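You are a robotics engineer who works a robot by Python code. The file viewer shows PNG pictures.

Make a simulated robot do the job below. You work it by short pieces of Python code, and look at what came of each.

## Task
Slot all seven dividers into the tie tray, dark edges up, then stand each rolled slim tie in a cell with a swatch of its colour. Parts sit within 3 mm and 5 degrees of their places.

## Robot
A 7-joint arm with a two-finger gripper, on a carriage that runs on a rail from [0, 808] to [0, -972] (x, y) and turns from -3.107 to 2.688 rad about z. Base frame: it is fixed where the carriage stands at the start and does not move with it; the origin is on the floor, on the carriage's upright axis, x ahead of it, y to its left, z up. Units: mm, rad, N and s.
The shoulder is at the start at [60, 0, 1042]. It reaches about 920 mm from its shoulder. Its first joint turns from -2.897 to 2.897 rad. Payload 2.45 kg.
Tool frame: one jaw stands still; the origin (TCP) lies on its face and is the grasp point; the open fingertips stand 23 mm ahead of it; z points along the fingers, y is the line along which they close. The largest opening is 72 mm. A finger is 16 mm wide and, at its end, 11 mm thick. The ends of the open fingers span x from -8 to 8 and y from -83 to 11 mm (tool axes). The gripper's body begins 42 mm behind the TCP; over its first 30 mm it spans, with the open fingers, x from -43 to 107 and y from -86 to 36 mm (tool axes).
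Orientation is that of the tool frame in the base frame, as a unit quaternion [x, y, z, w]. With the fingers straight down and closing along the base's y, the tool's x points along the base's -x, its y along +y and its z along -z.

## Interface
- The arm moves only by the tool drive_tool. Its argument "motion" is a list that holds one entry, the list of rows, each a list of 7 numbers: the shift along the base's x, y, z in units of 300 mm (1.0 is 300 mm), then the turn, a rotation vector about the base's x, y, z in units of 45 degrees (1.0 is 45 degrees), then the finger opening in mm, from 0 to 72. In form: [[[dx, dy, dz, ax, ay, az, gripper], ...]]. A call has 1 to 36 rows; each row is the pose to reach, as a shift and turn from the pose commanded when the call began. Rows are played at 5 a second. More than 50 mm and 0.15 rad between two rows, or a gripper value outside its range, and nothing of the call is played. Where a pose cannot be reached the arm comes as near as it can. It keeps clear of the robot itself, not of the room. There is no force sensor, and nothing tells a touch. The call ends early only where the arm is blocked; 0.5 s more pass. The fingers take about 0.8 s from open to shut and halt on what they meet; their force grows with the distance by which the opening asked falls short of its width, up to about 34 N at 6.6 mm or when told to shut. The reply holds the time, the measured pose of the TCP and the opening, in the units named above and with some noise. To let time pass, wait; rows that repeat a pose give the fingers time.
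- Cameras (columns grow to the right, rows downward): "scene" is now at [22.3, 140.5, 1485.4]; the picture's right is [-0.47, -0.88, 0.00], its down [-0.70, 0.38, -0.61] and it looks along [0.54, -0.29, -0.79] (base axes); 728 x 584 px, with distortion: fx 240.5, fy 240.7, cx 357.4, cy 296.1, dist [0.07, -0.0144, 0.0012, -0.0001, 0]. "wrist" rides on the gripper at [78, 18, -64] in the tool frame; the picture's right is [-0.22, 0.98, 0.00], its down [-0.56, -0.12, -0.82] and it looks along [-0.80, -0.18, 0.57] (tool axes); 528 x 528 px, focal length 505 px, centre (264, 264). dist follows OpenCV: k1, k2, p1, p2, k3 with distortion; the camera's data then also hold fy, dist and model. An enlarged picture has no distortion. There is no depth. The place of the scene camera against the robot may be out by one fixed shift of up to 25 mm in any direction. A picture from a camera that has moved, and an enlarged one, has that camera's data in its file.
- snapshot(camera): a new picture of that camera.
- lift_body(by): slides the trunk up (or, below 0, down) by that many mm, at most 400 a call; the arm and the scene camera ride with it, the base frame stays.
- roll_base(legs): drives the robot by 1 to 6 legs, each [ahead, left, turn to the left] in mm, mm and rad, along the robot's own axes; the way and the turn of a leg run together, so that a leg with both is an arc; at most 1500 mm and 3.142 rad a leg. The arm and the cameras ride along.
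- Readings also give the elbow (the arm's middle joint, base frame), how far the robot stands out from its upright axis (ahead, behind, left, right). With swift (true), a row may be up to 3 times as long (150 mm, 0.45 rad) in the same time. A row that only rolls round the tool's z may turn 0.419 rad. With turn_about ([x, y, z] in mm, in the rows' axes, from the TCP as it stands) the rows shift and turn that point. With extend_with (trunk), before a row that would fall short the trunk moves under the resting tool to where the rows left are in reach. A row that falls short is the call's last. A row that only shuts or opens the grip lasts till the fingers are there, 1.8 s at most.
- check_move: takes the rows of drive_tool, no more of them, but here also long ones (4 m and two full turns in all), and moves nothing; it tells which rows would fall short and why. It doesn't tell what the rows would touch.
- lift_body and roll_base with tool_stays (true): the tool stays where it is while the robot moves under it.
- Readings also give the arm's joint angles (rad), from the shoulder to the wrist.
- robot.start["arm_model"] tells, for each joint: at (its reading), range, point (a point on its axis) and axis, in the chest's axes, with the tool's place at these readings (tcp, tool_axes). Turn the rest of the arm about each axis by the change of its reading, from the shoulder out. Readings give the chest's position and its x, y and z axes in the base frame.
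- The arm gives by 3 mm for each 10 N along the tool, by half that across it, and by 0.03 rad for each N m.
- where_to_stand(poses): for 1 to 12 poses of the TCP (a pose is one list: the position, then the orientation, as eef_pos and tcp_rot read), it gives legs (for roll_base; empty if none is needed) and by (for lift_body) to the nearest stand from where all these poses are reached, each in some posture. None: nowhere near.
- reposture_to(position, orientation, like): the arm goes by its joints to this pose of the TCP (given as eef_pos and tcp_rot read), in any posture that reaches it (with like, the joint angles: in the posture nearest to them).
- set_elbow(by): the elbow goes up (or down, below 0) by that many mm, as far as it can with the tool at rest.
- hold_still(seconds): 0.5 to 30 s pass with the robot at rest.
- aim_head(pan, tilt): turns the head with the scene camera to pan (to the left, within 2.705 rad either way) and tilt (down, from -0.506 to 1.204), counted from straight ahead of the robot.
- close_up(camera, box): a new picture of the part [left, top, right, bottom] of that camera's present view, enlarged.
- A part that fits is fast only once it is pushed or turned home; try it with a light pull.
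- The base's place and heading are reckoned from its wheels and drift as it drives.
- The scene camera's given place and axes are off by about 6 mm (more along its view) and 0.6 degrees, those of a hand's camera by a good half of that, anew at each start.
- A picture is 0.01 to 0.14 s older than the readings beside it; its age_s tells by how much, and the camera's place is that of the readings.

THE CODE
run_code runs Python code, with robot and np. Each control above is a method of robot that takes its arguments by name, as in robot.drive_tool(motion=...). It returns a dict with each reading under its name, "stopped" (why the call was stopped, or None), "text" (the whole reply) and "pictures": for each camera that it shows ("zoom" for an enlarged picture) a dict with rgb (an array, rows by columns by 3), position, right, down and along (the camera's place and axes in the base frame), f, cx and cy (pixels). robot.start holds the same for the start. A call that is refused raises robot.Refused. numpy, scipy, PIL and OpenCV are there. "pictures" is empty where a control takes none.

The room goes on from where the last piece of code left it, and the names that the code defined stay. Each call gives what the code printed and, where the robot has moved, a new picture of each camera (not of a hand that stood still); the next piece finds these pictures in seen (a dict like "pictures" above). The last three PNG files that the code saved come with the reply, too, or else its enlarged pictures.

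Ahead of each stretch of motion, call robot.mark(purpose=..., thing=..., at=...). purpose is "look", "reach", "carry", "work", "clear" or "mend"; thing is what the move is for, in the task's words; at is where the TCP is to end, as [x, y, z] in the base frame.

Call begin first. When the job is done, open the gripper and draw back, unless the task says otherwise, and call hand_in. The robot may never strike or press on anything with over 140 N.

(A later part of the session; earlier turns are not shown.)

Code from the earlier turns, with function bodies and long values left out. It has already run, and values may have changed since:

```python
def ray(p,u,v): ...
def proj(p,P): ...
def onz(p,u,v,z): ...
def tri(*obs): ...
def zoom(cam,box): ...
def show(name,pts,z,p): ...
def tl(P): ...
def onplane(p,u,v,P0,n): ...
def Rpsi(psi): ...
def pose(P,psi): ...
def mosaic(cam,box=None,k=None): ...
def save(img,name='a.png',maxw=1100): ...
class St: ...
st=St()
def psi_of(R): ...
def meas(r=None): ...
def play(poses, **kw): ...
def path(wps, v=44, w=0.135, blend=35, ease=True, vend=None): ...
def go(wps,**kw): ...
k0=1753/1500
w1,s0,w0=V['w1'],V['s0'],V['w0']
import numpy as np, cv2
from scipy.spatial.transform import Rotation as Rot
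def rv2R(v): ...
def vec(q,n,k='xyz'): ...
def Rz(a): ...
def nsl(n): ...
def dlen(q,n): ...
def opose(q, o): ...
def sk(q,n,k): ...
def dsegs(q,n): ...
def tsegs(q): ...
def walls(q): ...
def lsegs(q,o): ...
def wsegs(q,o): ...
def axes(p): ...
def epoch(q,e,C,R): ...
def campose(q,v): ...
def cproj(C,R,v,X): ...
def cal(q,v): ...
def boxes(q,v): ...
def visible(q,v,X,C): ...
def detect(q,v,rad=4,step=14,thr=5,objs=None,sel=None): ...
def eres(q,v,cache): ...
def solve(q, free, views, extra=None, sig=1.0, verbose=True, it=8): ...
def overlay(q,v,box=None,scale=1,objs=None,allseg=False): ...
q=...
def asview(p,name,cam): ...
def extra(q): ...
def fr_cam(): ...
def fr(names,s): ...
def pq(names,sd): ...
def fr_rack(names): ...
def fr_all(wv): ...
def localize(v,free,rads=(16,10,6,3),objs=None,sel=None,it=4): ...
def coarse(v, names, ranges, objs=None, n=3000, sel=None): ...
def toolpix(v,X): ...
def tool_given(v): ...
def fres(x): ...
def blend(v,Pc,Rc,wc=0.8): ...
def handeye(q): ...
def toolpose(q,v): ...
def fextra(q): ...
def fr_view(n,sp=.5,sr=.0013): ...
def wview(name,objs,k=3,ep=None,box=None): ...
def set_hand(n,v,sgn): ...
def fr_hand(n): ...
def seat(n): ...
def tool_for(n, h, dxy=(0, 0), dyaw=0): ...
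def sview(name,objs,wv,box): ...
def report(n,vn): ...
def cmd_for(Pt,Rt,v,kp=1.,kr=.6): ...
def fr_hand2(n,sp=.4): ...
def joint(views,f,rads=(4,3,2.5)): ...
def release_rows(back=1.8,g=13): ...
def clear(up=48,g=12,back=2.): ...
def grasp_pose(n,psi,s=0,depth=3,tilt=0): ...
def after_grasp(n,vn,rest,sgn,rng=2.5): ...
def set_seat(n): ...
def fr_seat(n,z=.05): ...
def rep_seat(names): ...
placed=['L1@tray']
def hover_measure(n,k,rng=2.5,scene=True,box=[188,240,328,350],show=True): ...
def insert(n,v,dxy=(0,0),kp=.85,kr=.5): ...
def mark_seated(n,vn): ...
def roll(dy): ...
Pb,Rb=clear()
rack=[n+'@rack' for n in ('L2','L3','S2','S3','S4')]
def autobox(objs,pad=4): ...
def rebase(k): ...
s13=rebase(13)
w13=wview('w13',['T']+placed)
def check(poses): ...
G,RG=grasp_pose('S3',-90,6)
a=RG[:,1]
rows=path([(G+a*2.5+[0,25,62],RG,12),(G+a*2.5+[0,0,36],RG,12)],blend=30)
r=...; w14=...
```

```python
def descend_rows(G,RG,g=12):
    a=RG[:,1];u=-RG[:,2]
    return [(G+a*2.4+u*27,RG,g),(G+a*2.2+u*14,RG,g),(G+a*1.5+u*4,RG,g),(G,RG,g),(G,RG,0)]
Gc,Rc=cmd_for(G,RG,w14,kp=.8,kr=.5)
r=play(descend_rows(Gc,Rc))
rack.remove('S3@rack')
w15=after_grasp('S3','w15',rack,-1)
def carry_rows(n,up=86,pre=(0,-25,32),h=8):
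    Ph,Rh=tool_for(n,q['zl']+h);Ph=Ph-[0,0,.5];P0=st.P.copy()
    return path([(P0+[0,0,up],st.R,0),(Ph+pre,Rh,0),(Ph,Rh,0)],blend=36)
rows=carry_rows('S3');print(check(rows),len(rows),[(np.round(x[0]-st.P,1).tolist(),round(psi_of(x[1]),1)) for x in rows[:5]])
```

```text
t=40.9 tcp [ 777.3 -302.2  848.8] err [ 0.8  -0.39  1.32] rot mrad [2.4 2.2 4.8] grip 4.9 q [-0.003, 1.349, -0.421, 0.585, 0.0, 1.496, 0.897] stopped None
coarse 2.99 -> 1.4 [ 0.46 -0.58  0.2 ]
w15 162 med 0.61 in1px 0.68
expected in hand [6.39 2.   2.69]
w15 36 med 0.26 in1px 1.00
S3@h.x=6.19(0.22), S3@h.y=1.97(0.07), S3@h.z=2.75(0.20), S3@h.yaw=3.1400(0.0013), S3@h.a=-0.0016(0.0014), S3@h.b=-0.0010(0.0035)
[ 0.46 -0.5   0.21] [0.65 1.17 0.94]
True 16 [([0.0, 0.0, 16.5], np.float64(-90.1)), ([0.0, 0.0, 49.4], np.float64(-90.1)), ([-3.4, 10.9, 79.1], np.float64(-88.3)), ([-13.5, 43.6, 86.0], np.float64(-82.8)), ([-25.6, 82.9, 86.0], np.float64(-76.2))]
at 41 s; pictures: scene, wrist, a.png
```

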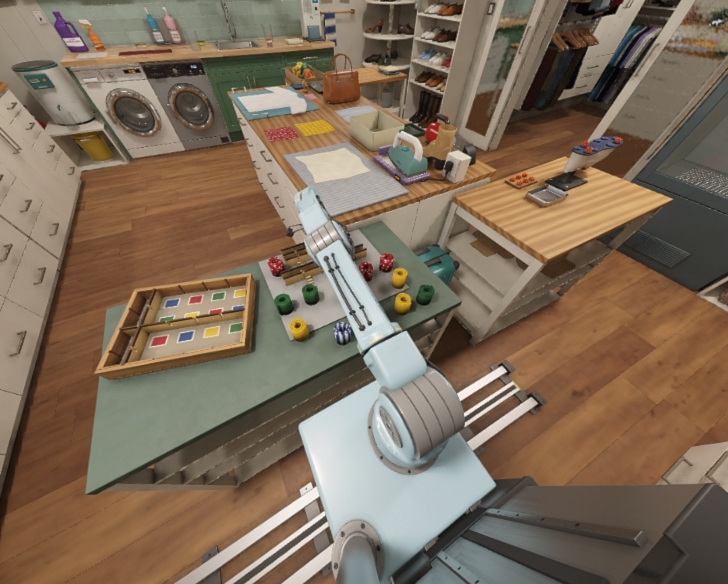

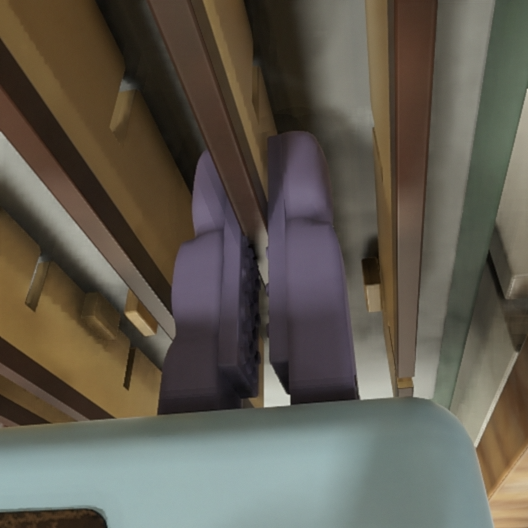

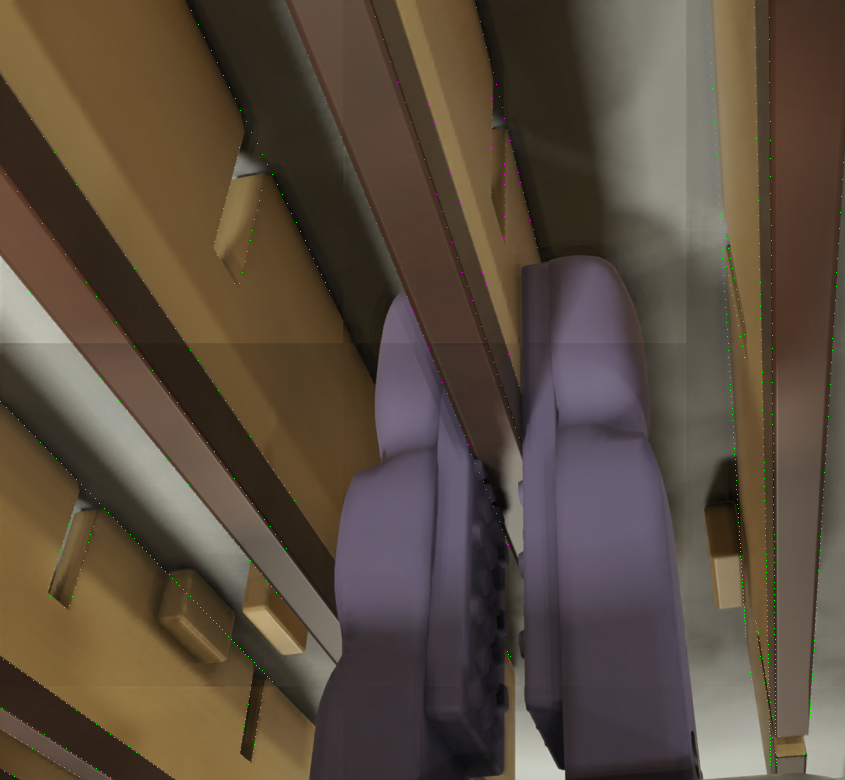

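```python
robot.mark(purpose='carry',thing=st.thing,at=tool_for('S3',0)[0].tolist())
r=play(rows)
w16=hover_measure('S3',16,scene=False)
```

```text
t=44.5 tcp [642.  159.  902.2] err [ 0.64 -1.21  0.64] rot mrad [-0.1 -2.7 -1.2] grip 4.9 q [-0.651, 1.148, -0.168, 0.827, -0.229, 1.384, 0.414] stopped None
coarse 1.91 -> 0.56 [-0.76 -0.19  0.51]
w16 406 med 0.29 in1px 0.85
w16 472 med 0.28 | 
S3@h.x=6.22(0.19), S3@h.y=1.94(0.06), S3@h.z=2.85(0.19), S3@h.yaw=3.1400(0.0014), S3@h.a=-0.0016(0.0012), S3@h.b=-0.0004(0.0051)
S3 bottom ends off seat (tray axes): A [-0.09 -0.87 51.41] B [-0.09 -1.27 52.2 ] rot mrad [ 0.78 -2.92 -1.45]
true-cmd [-0.49 -1.05  0.67] [-0.27 -3.62 -1.51]
at 45 s; pictures: scene, wrist, a.png
```

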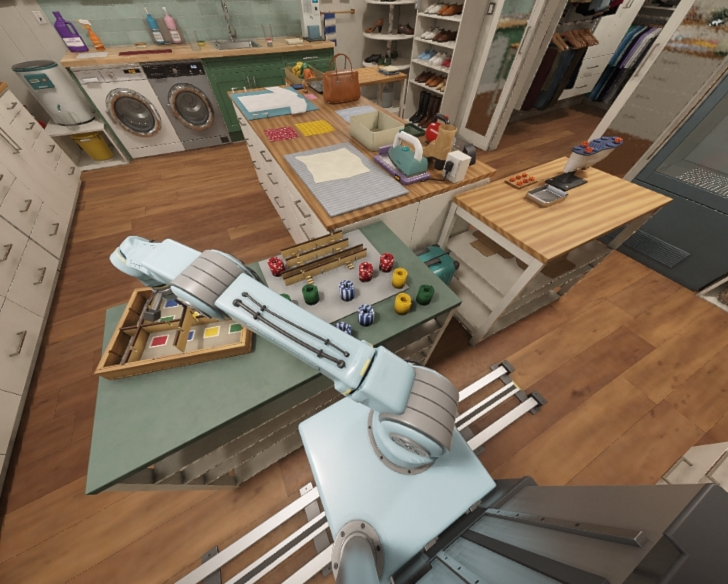

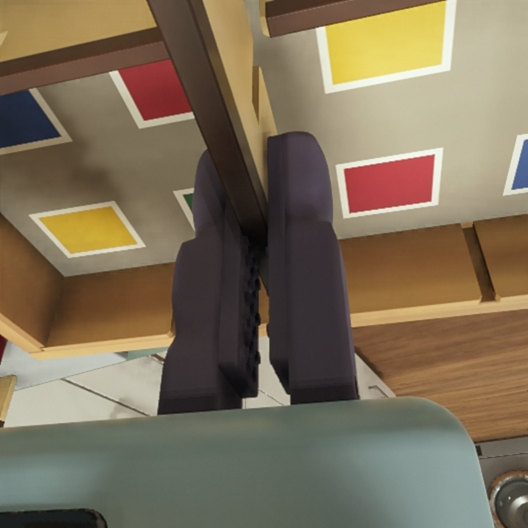

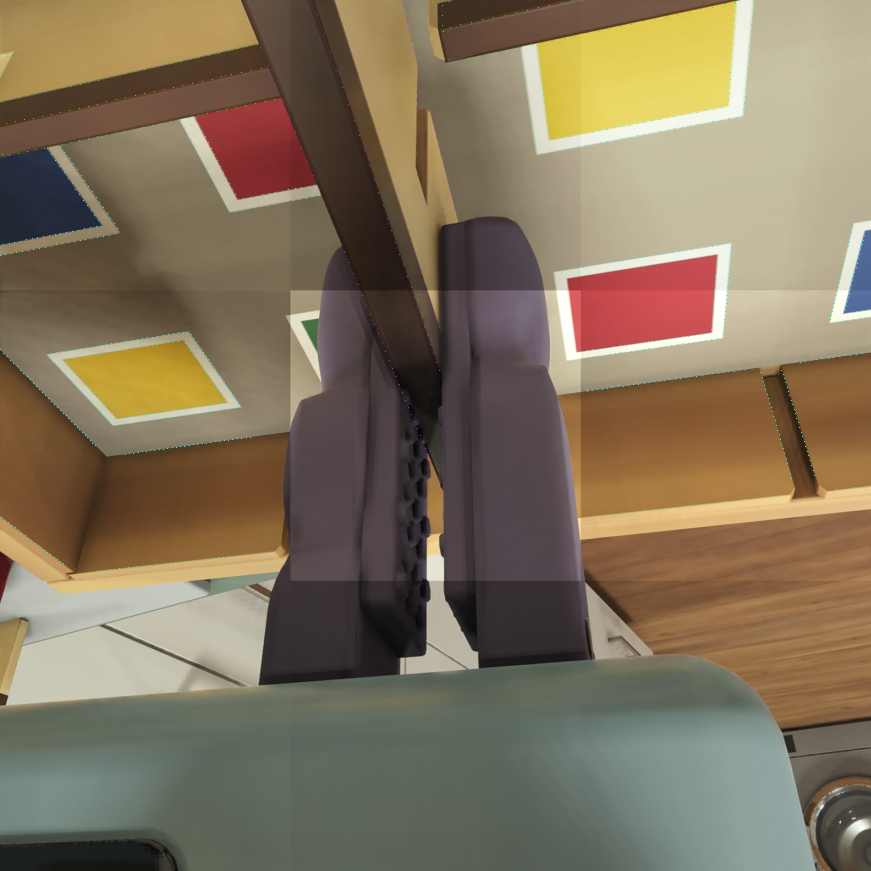

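```python
print(insert('S3',w16,(0,.15)))
w17=hover_measure('S3',17,scene=False)
```

```text
t=46.0 tcp [641.9 160.9 887.1] err [ 0.06 -0.31  2.7 ] rot mrad [ -1.5 -13.7  -6.2] grip 4.9 q [-0.654, 1.168, -0.169, 0.833, -0.218, 1.347, 0.431] stopped None
RESISTANCE
False
coarse 4.14 -> 0.93 [-0.82 -0.71  1.83]
w17 422 med 0.43 in1px 0.85
w17 484 med 0.39 | 
S3@h.x=6.46(0.20), S3@h.y=1.93(0.06), S3@h.z=2.69(0.20), S3@h.yaw=3.1372(0.0014), S3@h.a=-0.0035(0.0013), S3@h.b=-0.0195(0.0051)
S3 bottom ends off seat (tray axes): A [ 0.46  0.84 32.76] B [ 0.33 -0.58 41.19] rot mrad [ -1.99 -31.24  -5.27]
true-cmd [-1.07 -0.65  3.2 ] [ -3.61 -13.22  -3.17]
at 46 s; pictures: scene, wrist, a.png
```

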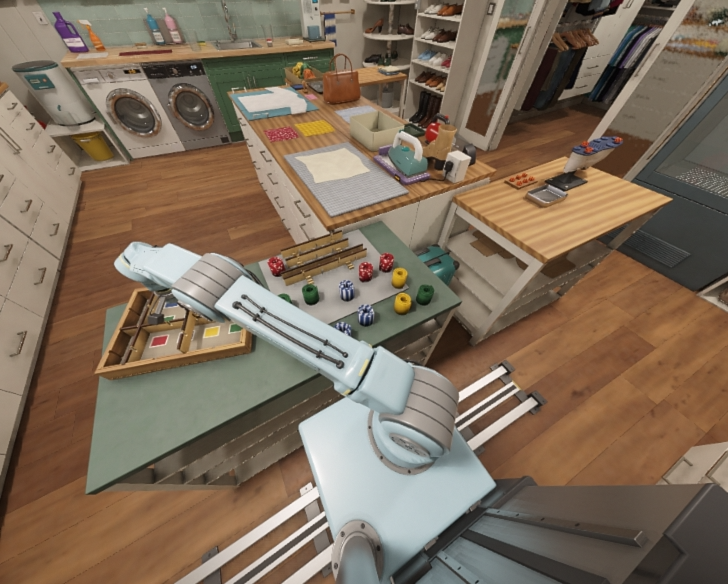

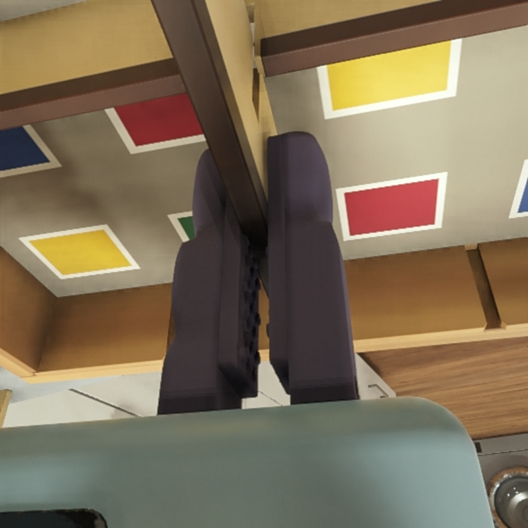

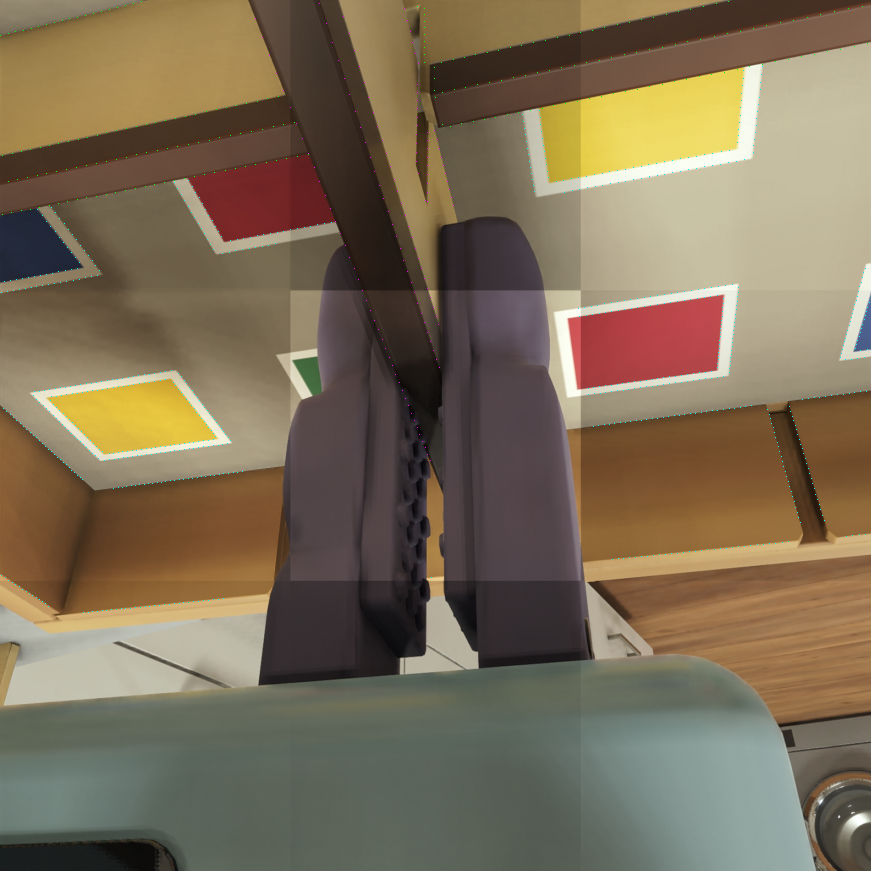

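```python
za=zoom('wrist',[440,230,528,340]);zb=zoom('wrist',[215,235,305,375])
p=robot.snapshot(camera='scene')['pictures']['scene'];PT,RT=opose(q,'T')
u=proj(p,PT+RT@[145,-36.5,44+13])[0];print(u, proj(p,PT+RT@[-122,-36.5,44+13])[0])
zc=zoom('scene',[150,325,200,375])
vza=asview(za,'w17','wrist');vza['ep']=st.ep
for k in ('position','right','down','along'): vza[k]=w17[k]
```

```text
[197.26 277.8 ] [177.66 350.65]
at 46 s; pictures: 280_zoom.png, 281_zoom.png, 283_zoom.png
```

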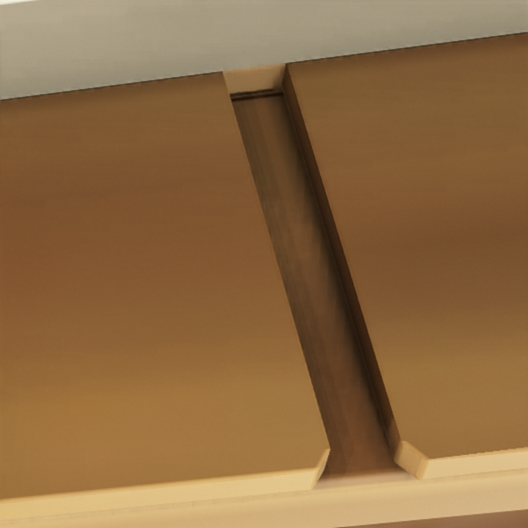

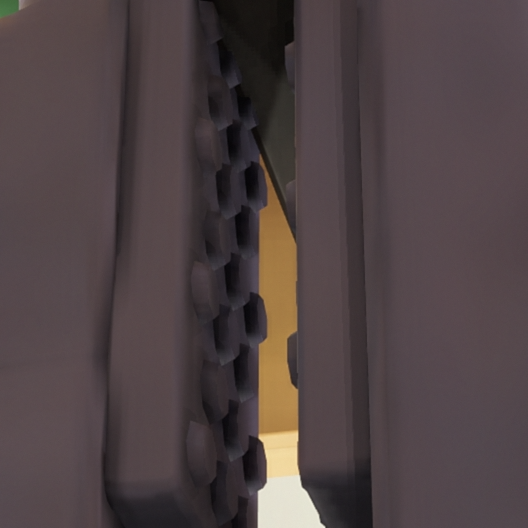

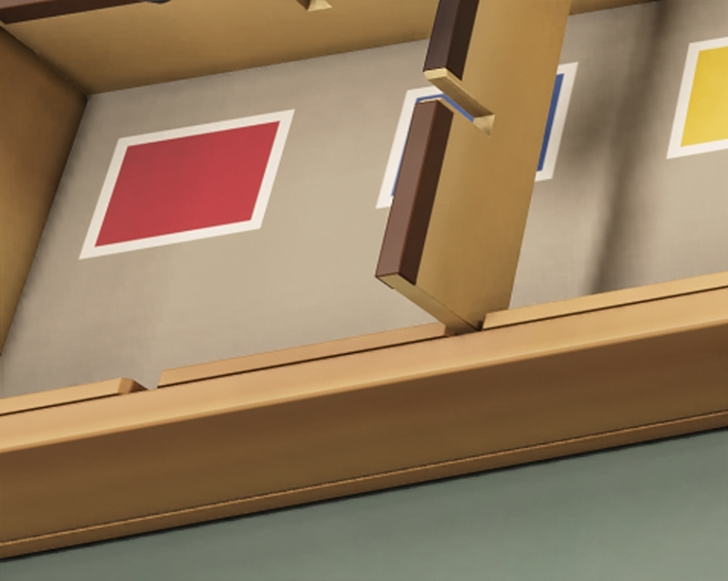

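```python
cz=cal(q,vza)
def tray_pt(c,u,v,h): return RT.T@(onz(c,u,v,PT[2]+h)-PT)
print('floor front',tray_pt(cz,222,71,0),tray_pt(cz,285,63,0),'back',tray_pt(cz,231,93,-.2),tray_pt(cz,282,88,-.2),tray_pt(cz,232,100,0))
print('liner top front',tray_pt(cz,428,458,43.6),tray_pt(cz,317,468,43.6),'back',tray_pt(cz,419,478,43.6),tray_pt(cz,313,488,43.6))
def tray_x(c,u,v,x): return RT.T@(onplane(c,u,v,PT+RT@[x,0,0],RT[:,0])-PT)
xf=walls(q)[1]
print('chamfer',[tray_x(cz,u,v,xf) for u,v in [(329,448),(317,468),(402,440),(428,458)]],'xf',xf,'divider end',seat('S3')[0][0]+dlen(q,'S3')/2)
s17=sview('s17',['T']+placed+['S3@h:w17'],'w17',[120,275,240,371]);s17['caps']=[(a,b,r*.85) for a,b,r in s17['caps']]
f=fr_hand2('S3',.5);f['S3@h.b']=(-.02,.02);f['S3@h.yaw']=(np.pi,.005);f.update(fr_view('w17',3,.01));f.update(fr_view('s17',.2,.0003))
q['S3@h.b']=-.03
sd=joint([w17,s17],f,rads=(5,4,3,2.5));pq(f,sd);report('S3','w17')
save(overlay(q,s17,[200,200,600,580],scale=2.2),'a.png',1300)
```

```text
floor front [143.29  33.53   0.  ] [143.31  39.45   0.  ] back [147.68  34.87  -0.2 ] [147.95  39.76  -0.2 ] [148.66  35.02   0.  ]
liner top front [143.29  41.28  43.6 ] [143.05  31.97  43.6 ] back [147.23  41.15  43.6 ] [147.12  32.14  43.6 ]
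chamfer [array([143.28,  33.47,  41.68]), array([143.28,  32.03,  43.49]), array([143.28,  39.62,  41.62]), array([143.28,  41.28,  43.6 ])] xf 143.28472663212196 divider end 146.84647952920142
w17 487 med 0.36 | s17 192 med 0.21 | 
S3@h.x=6.75(0.17), S3@h.y=1.92(0.06), S3@h.z=2.82(0.20), S3@h.yaw=3.1391(0.0009), S3@h.a=-0.0034(0.0014), S3@h.b=-0.0301(0.0022), w17.x=-0.85(0.04), w17.y=-0.29(0.07), w17.z=0.91(0.06), w17.a=-0.0024(0.0003), w17.b=-0.0034(0.0002), w17.c=-0.0010(0.0002), s17.x=-0.02(0.17), s17.y=0.03(0.17), s17.z=0.11(0.18), s17.a=0.0001(0.0002), s17.b=-0.0001(0.0002), s17.c=-0.0000(0.0002)
S3 bottom ends off seat (tray axes): A [ 0.71  0.65 31.42] B [ 0.47 -0.3  42.76] rot mrad [ -2.09 -42.03  -3.57]
at 46 s; pictures: a.png
```

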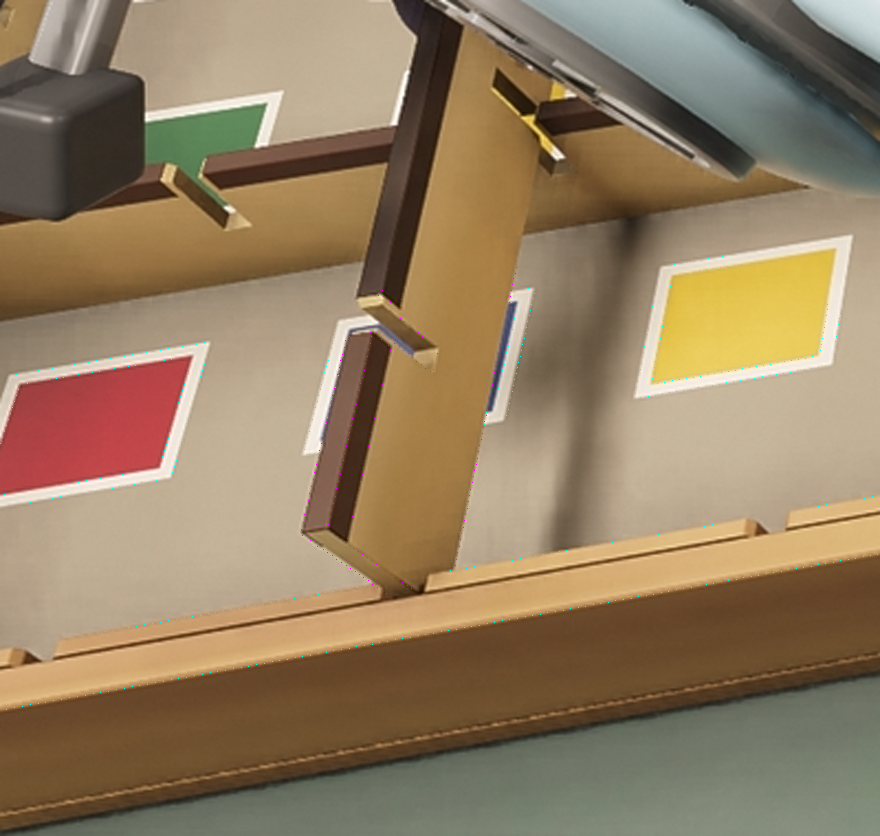

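```python
q['gd']=4.05;q['wt']=9.5
def tool_for(n,h,dxy=(0,0),dyaw=0,pitch=0):
    # divider's bottom centre at its seat + dxy, h above the floor; pitch>0 lowers its B end
    s,yaw=seat(n);PT,RT=opose(q,'T');Rd=RT@Rz(yaw+dyaw)@rv2R([0,pitch,0]);Pd=PT+RT@(s+[dxy[0],dxy[1],h])+Rd@[0,0,q['H']]
    b=n+'@h';Rh=Rz(q[b+'.yaw'])@rv2R([q[b+'.a'],q[b+'.b'],0]);Ru=Rd@Rh.T
    return Pd-Ru@vec(q,b),Ru*[1,-1,-1]
c=lambda h,dx,pi: cmd_for(*tool_for('S3',h,(dx,.1),0,pi),w16,kp=.85,kr=.5)
for args in [(35,.5,-.03),(36,-.6,-.03),(35,-.6,-.02),(34,-.4,-.008),(33,-.25,0)]:
    P,R=c(*args);print(args,RT.T@(P-st.P),RT.T@Rot.from_matrix(R@st.R.T).as_rotvec()*1e3)
```

```text
(35, 0.5, -0.03) [-0.29 -0.06  0.45] [ 1.8  -0.06  1.01]
(36, -0.6, -0.03) [-1.39 -0.06  1.45] [ 1.8  -0.06  1.01]
(35, -0.6, -0.02) [-0.98 -0.06  0.39] [1.79 9.94 1.  ]
(34, -0.4, -0.008) [-0.29 -0.06 -0.68] [ 1.79 21.94  0.99]
(33, -0.25, 0) [ 0.19 -0.06 -1.74] [ 1.79 29.94  0.98]
at 46 s; pictures: none, as the robot has not moved
```

```python
robot.mark(purpose='mend',thing=st.thing,at=tool_for('S3',33)[0].tolist())
r=play([(*c(*a),0) for a in [(36,-.6,-.03),(35.5,-.7,-.025),(34.5,-.6,-.012),(33,-.3,0)]])
w18=hover_measure('S3',18,box=[120,275,240,371])
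```

```text
t=47.2 tcp [642.1 159.6 883.8] err [ 0.15 -1.51  1.14] rot mrad [2.8 2.5 1. ] grip 4.9 q [-0.634, 1.192, -0.15, 0.787, -0.218, 1.41, 0.391] stopped None
coarse 1.35 -> 0.79 [-0.07  0.35  0.11]
w18 416 med 0.37 in1px 0.83
w18 473 med 0.37 | s18 183 med 0.22 | 
S3@h.x=6.87(0.16), S3@h.y=1.88(0.05), S3@h.z=2.63(0.18), S3@h.yaw=3.1371(0.0011), S3@h.a=-0.0035(0.0013), S3@h.b=-0.0438(0.0033)
S3 bottom ends off seat (tray axes): A [-0.01  0.72 32.4 ] B [-0.02  0.2  34.5 ] rot mrad [ 1.84 -7.8  -1.92]
true-cmd [-0.29 -0.66  1.17] [ 3.43  3.27 -0.64]
scene shift [-0.03  0.03  0.07] [ 0.12 -0.08 -0.01]
at 47 s; pictures: scene, wrist, a.png
```

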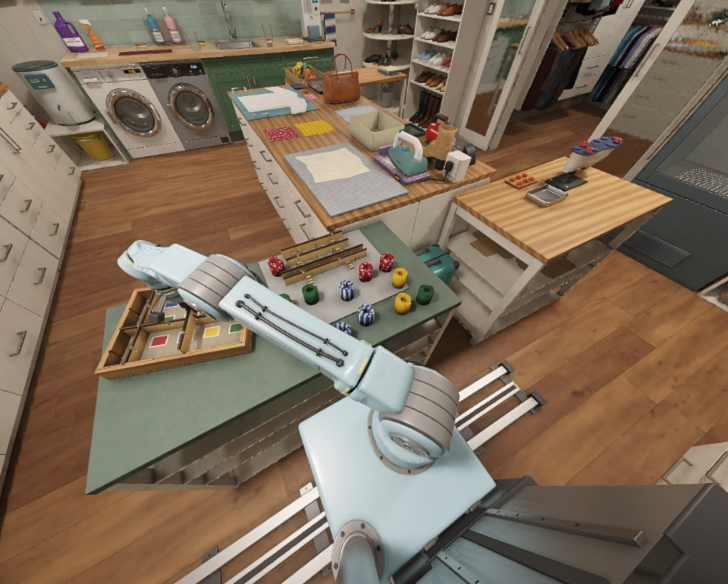

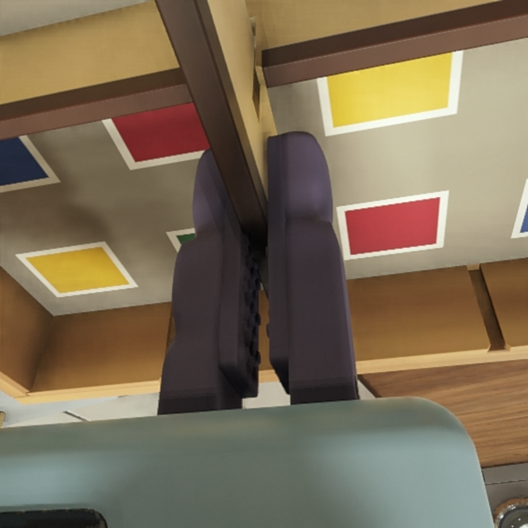

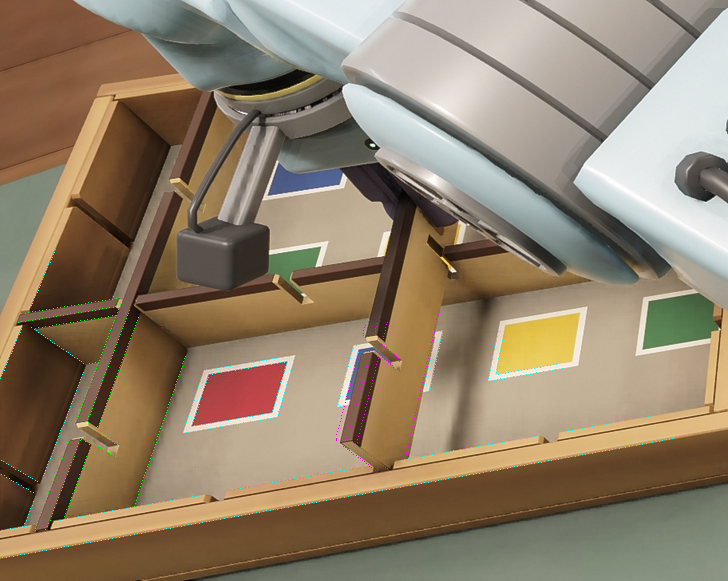

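```python
robot.mark(purpose='carry',thing=st.thing,at=tool_for('S3',0)[0].tolist())
q['S3@h.b']=-.045
c=lambda h: cmd_for(*tool_for('S3',h,(0,.1)),w18,kp=.85,kr=.7)
r=play([(*c(h),0) for h in (29,24,18,11,4,0,-2)])
w19=hover_measure('S3',19,box=[120,275,240,371])
```

```text
t=48.7 tcp [641.5 160.1 852.1] err [-0.64 -0.55  4.77] rot mrad [ 9.1  7.4 -5. ] grip 4.9 q [-0.625, 1.244, -0.136, 0.775, -0.197, 1.372, 0.396] stopped None
coarse 4.29 -> 0.88 [ 0.65 -0.01  0.82]
w19 354 med 0.33 in1px 0.84
w19 395 med 0.33 | s19 177 med 0.22 | 
S3@h.x=7.02(0.17), S3@h.y=1.95(0.06), S3@h.z=2.49(0.19), S3@h.yaw=3.1387(0.0009), S3@h.a=-0.0049(0.0015), S3@h.b=-0.0587(0.0023)
S3 bottom ends off seat (tray axes): A [ 0.52  0.21 -0.26] B [ 0.52 -0.37  1.61] rot mrad [ 2.55 -6.92 -2.14]
true-cmd [ 0.03 -0.89  3.76] [ 8.12  7.72 -4.15]
scene shift [-0.    0.09  0.1 ] [ 0.18 -0.1   0.05]
at 49 s; pictures: scene, wrist, a.png
```

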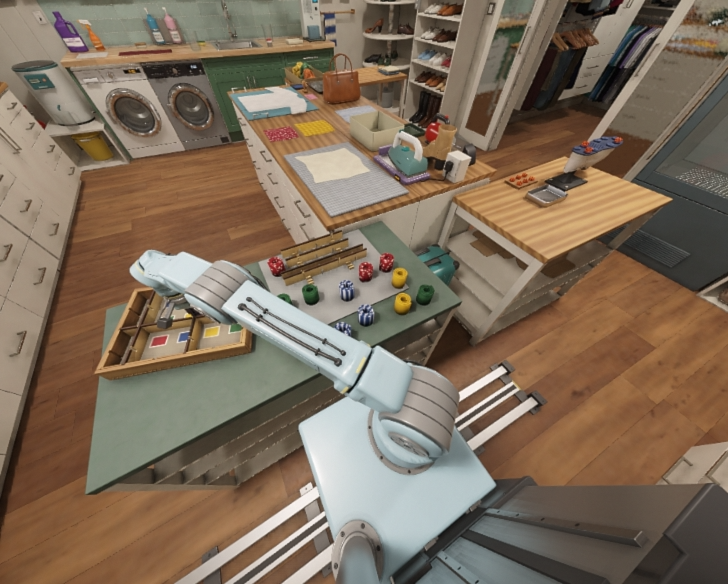

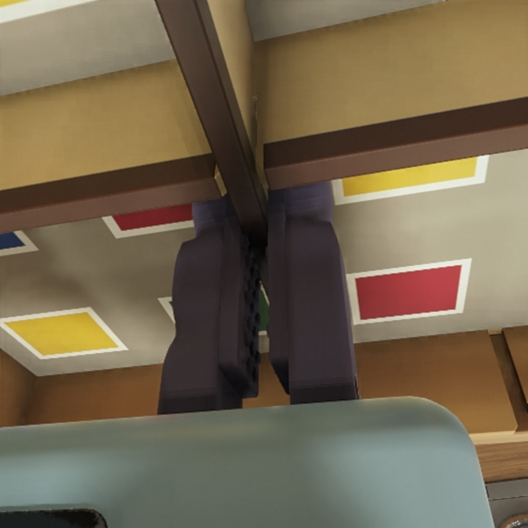

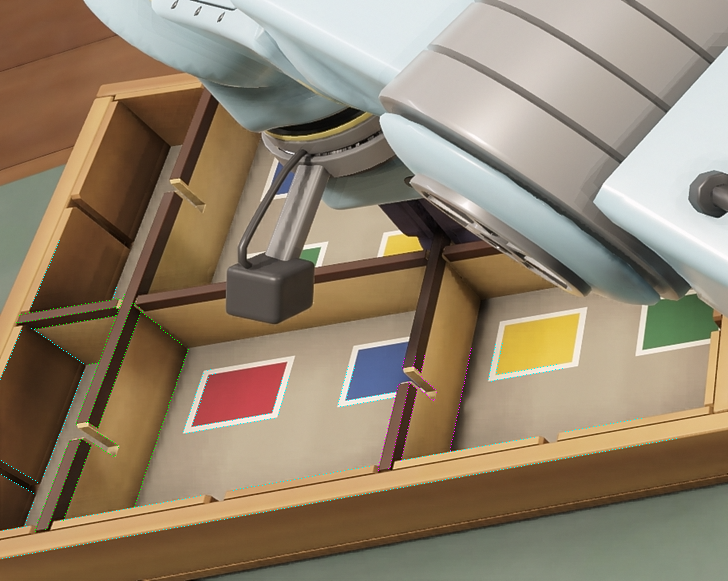

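```python
mark_seated('S3','w19')
def transfer(n,psi,s,thing,bias=(0.5,-.6,.6),tilt=0):
    Pb,Rb=clear()
    G,RG=grasp_pose(n,psi,s,tilt=tilt);G=G-np.array(bias);a=RG[:,1];st.thing=thing
    robot.mark(purpose='reach',thing=thing,at=G.tolist())
    rows=path([(Pb+[0,0,4],Rb,12),(Pb+[0,0,70],Rb,12),(G+a*3+[0,0,72],RG,12),(G+a*2.5+[0,0,38],RG,12)],blend=30)+descend_rows(G,RG)
    assert check(rows)
    return play(rows)
r=transfer('L2',-90,0,'second long divider')
rack.remove('L2@rack')
w20=after_grasp('L2','w20',rack,1)
def tray_check(k,names=None,z=1.0,show=True):
    s=sview('s%d'%k,['T']+placed,None,autobox(['T']))
    f=fr_view(s['name'],.1,.0003)
    for o in placed: f.update(fr_seat(o[:2],z))
    f.update({'T.x':(q['T.x'],.5),'T.y':(q['T.y'],.5),'T.yaw':(q['T.yaw'],.002)});T0=np.r_[vec(q,'T'),q['T.yaw']*1e3]
    qq=dict(q);sd=joint([s],f,rads=(4,3,2.5));rep_seat([o[:2] for o in placed]);print('tray moved',np.r_[vec(q,'T'),q['T.yaw']*1e3]-T0)
    if np.abs(np.r_[vec(q,'T'),q['T.yaw']*1e3]-T0).max()<.6:
        for kk in ('T.x','T.y','T.yaw'): q[kk]=qq[kk]
    if show: save(overlay(q,s,scale=1.0),'b.png',1200)
    return s
s20=tray_check(20)
```

```text
t=49.3 tcp [642.3 158.6 850.5] err [ 0.16 -2.05  3.17] rot mrad [ 5.8 -2.3  1.2] grip 12.4 q [-0.628, 1.243, -0.138, 0.784, -0.197, 1.354, 0.401] stopped None
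t=54.1 tcp [ 656.1 -297.7  848.4] err [-0.56 -1.8   1.11] rot mrad [0.  0.  4.2] grip 4.9 q [-0.129, 1.0, -0.417, 1.442, 0.243, 0.939, 0.859] stopped None
coarse 3.57 -> 0.5 [0.6  0.83 0.76]
w20 80 med 0.19 in1px 0.99
expected in hand [0.89 2.   2.99]
w20 33 med 0.22 in1px 1.00
L2@h.x=0.60(0.21), L2@h.y=2.03(0.07), L2@h.z=3.01(0.21), L2@h.yaw=-0.0010(0.0014), L2@h.a=0.0013(0.0018), L2@h.b=0.0013(0.0035)
[ 0.92  0.01 -0.22] [-0.68  1.75 -0.74]
s20 677 med 0.08 | 
L1 off [ 0.   -0.28  0.05] yaw/roll/pitch mrad [ 0.8  1.2 -0.4]
S1 off [ 0.28 -0.06 -0.35] yaw/roll/pitch mrad [-0.  -2.5  0.3]
S3 off [ 0.25 -0.07 -0.09] yaw/roll/pitch mrad [-0.8  1.   0.5]
tray moved [-0.11 -0.04  0.   -0.15]
at 54 s; pictures: scene, wrist, a.png, b.png
```

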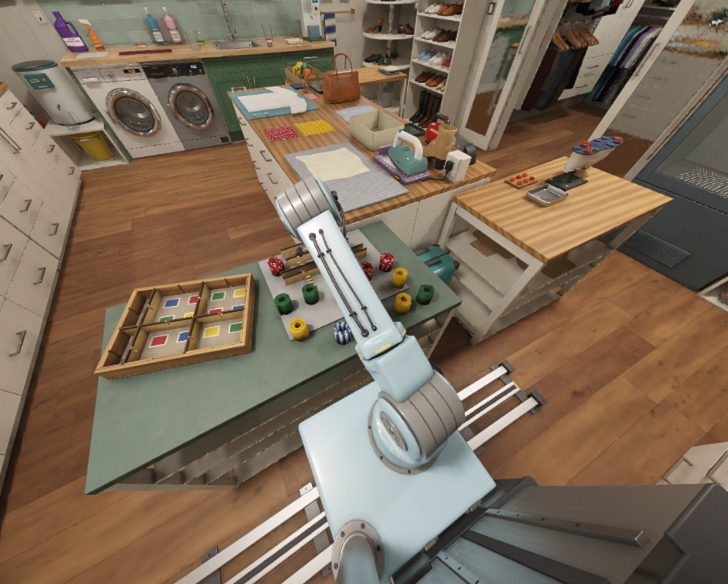

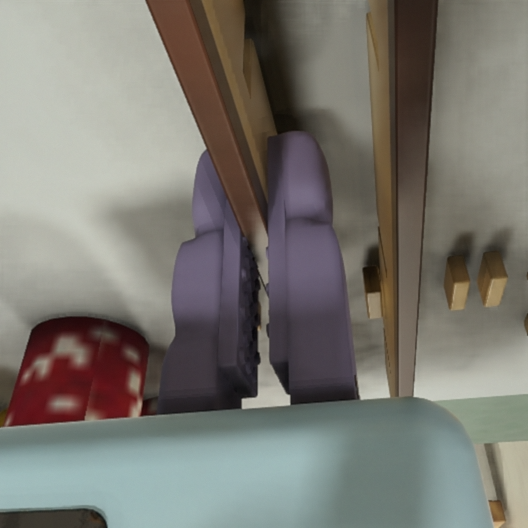

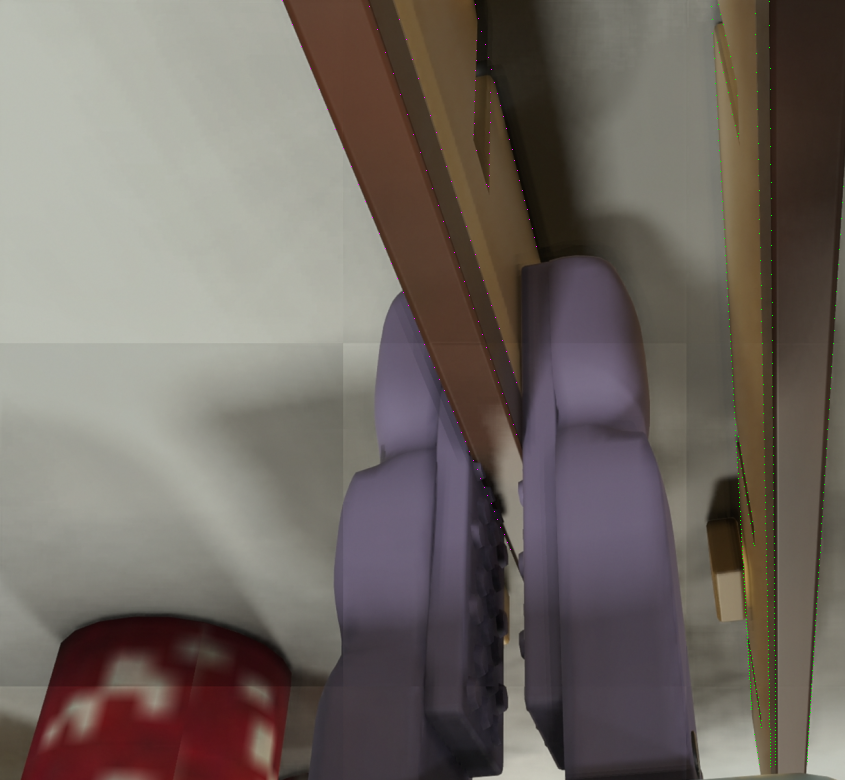

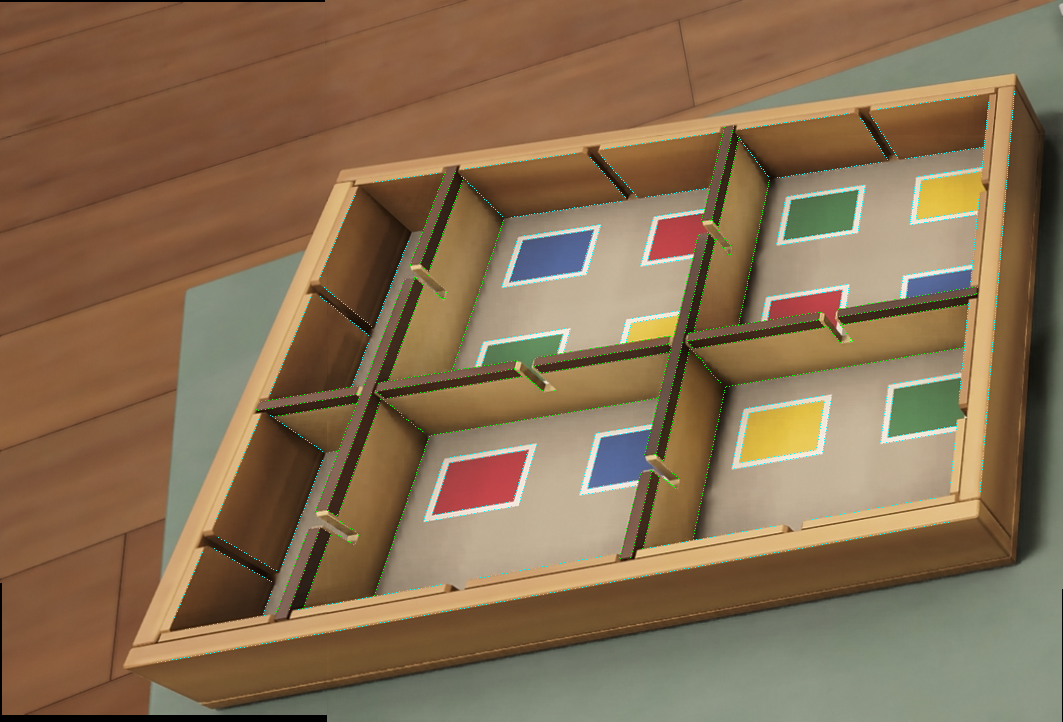

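```python
cs0=cal(q,s0);cs13=cal(q,s13)
save(s0['rgb'][0:220,1000:1400],'a.png');
u=proj(cs13,[[870,-430,900]]);print(u,s13['rgb'].shape)
k13=s13['rgb'].shape[1]/1400
print(tri((cs0,965*k0,62*k0),(cs13,1166*k13,42*k13)))
print(tri((cs0,965*k0,62*k0),(cal(q,w14),792*2,455*2)))
for z in (880,900,920): print(z,onz(cs0,965*k0,62*k0,z),onz(cs0,890*k0,0,z),onz(cs0,1150*k0,2*k0,z))
```

```text
[[1522.31  -25.82]] (1008, 1772, 3)
(array([ 873.57, -391.51,  842.28]), [3.65, 3.65])
(array([ 848.61, -377.17,  861.61]), [4.04, 4.04])
880 [ 818.31 -358.24  880.  ] [ 932.72 -347.57  880.  ] [ 820.43 -549.88  880.  ]
900 [ 792.2  -341.93  900.  ] [ 902.89 -331.61  900.  ] [ 794.25 -527.34  900.  ]
920 [ 766.09 -325.62  920.  ] [ 873.07 -315.65  920.  ] [ 768.07 -504.81  920.  ]
at 54 s; pictures: a.png
```

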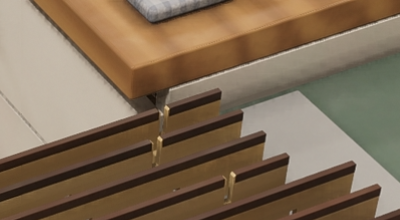

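```python
def scene_pose():
    p=robot.snapshot(camera='scene')['pictures']['scene'];return np.array(p['position']),np.arctan2(p['right'][1],p['right'][0])
def roll(dy):
    c0,h0=scene_pose()
    r=robot.roll_base(legs=[[0,dy,0]]);st.last=r
    c1,h1=scene_pose();D=Rz(h1-h0)
    st.P=c1+D@(st.P-c0);st.R=D@st.R
    Pm,Rm=meas();print('t',r['time_s'],'base',r['chest position'],'moved',c1-c0,round(h1-h0,4),'err',Pm-st.P,Rot.from_matrix(Rm@st.R.T).as_rotvec()*1e3,r['stopped'])
    return r
def along(n): return np.array([0,-1.]) if n[0]=='L' else np.array([1.,0])   # toward the B end, tray axes
def lead(n): return -7/dlen(q,n)
def hover_pose(n,bias=(0,-.6,.6)):
    P,R=tool_for(n,q['zl']+10,1.3*along(n),0,lead(n));return P-np.array(bias),R
robot.mark(purpose='carry',thing=st.thing,at=tool_for('L2',0)[0].tolist())
q['L2@h.b']=0
r=go([(st.P+[0,0,86],st.R,0)],v=36)
r=roll(130)
Ph,Rh=hover_pose('L2');P0=st.P.copy()
mid=(P0+Ph+[0,-15,28])/2
rows=path([(mid,Rpsi(-8),0),(Ph+[0,-15,28],Rh,0),(Ph,Rh,0)],blend=36,w=.145)
print(len(rows),[round(psi_of(x[1])) for x in rows])
assert check(rows)
r=play(rows)
w21=hover_measure('L2',21,box=[150,255,290,365])
```

```text
t=55.3 tcp [ 656.7 -296.5  934.8] err [ 0.04 -0.6   1.51] rot mrad [0.  0.  4.2] grip 4.9 q [-0.155, 0.871, -0.464, 1.419, 0.129, 1.117, 0.846] stopped None
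t 56.9 base [0.4, -98.6, 1040.1] moved [  0.3 131.    0. ] 0.0001 err [ 2.01 -1.18  1.51] [0.  0.  4.1] None
23 [-87, -80, -72, -64, -56, -48, -40, -32, -24, -16, -8, 0, 8, 16, 24, 32, 40, 48, 55, 63, 71, 73, 73]
t=62.6 tcp [698.8 165.6 903.6] err [ 0.43 -1.86  0.42] rot mrad [ 2.8 -1.9 -2.7] grip 4.9 q [-0.323, 1.124, 0.19, 0.876, -0.59, 1.379, -1.187] stopped None
coarse 2.24 -> 0.73 [-0.08 -0.58  1.01]
w21 408 med 0.35 in1px 0.83
w21 475 med 0.35 | s21 474 med 0.09 | 
L2@h.x=0.46(0.14), L2@h.y=2.04(0.06), L2@h.z=2.91(0.15), L2@h.yaw=-0.0000(0.0011), L2@h.a=0.0012(0.0014), L2@h.b=0.0003(0.0017)
L2 bottom ends off seat (tray axes): A [ 0.97 -2.59 50.77] B [ 1.08 -2.54 56.35] rot mrad [-16.26  -0.02   0.3 ]
true-cmd [ 0.52 -2.39  0.71] [ 3.71 -1.24 -0.67]
scene shift [ 0.01 -0.02  0.05] [-0.05 -0.07  0.01]
at 63 s; pictures: scene, wrist, a.png
```

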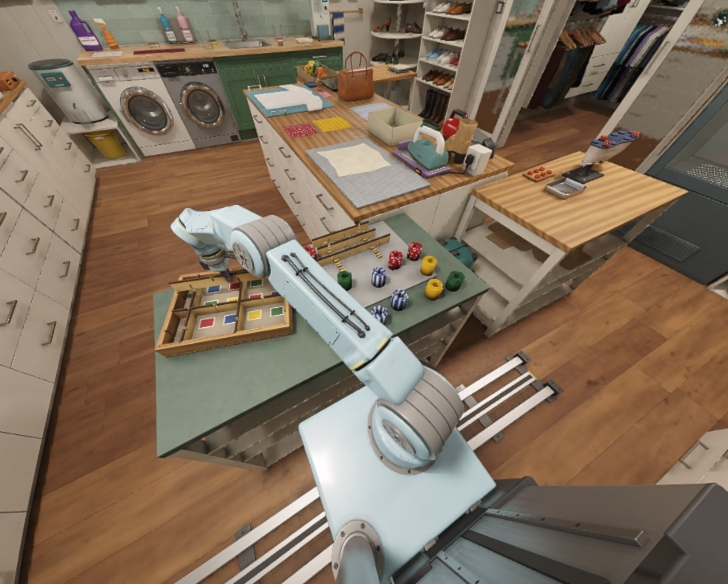

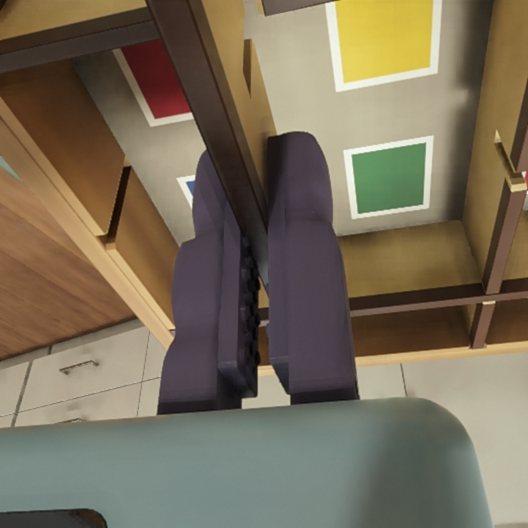

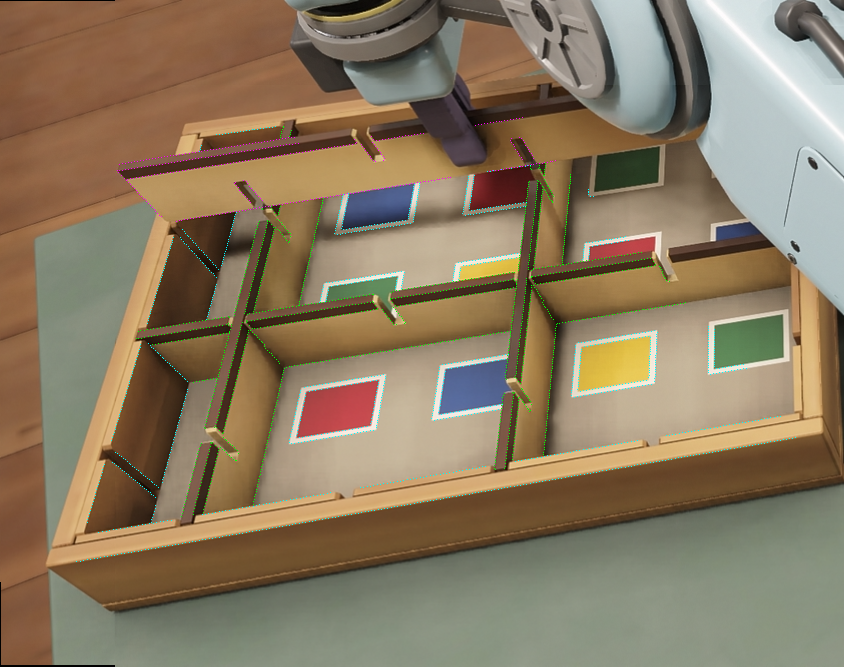

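```python
def insert(n,v,lat=(0,0),kp=1.,kr=.6):
    al=along(n);p0=lead(n);zl=q['zl'];lat=np.array(lat,float)
    c=lambda h,d,pi: (*cmd_for(*tool_for(n,h,lat+d*al,0,pi),v,kp=kp,kr=kr),0)
    r=play([c(zl+5.5,1.,p0),c(zl+2,.9,p0),c(zl,.3,p0),c(zl-.5,-.7,p0),c(zl-2.3,-.7,.7*p0),c(zl-5.5,-.6,.3*p0),c(zl-9,-.3,0)])
    Pm,Rm=meas();e=Rot.from_matrix(Rm@st.R.T).as_rotvec()
    if r['stopped'] or (Pm-st.P)[2]>3.0 or np.linalg.norm(e)>.0115: print('RESISTANCE');return False
    r=play([c(h,0,0) for h in (29,23,18,11,4,0,-2)])
    Pm,Rm=meas()
    return not r['stopped'] and (Pm-st.P)[2]<5
print(insert('L2',w21,(.15,0)))
w22=hover_measure('L2',22,box=[150,255,290,365])
```

```text
t=64.4 tcp [698.4 167.8 885.7] err [ 0.24 -2.02  1.5 ] rot mrad [ 2.1 -2.   0.6] grip 4.9 q [-0.319, 1.143, 0.199, 0.895, -0.572, 1.318, -1.159] stopped None
t=66.0 tcp [699.  167.8 849.3] err [ 0.93 -1.73  1.66] rot mrad [ 1.7 -4.8  0.7] grip 4.9 q [-0.318, 1.192, 0.201, 0.902, -0.56, 1.25, -1.131] stopped None
True
coarse 3.43 -> 1.15 [-0.25 -1.02  1.27]
w22 291 med 0.47 in1px 0.71
w22 335 med 0.52 | s22 414 med 0.11 | 
L2@h.x=0.41(0.19), L2@h.y=2.07(0.07), L2@h.z=2.87(0.17), L2@h.yaw=0.0004(0.0013), L2@h.a=0.0025(0.0020), L2@h.b=-0.0008(0.0021)
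L2 bottom ends off seat (tray axes): A [-0.34  0.35  0.15] B [-0.19  0.35 -0.63] rot mrad [ 2.27 -5.31  0.42]
true-cmd [-0.05 -2.    2.5 ] [ 4.26 -5.54 -0.36]
scene shift [ 0.06 -0.03  0.  ] [-0.02  0.05 -0.17]
at 66 s; pictures: scene, wrist, a.png
```

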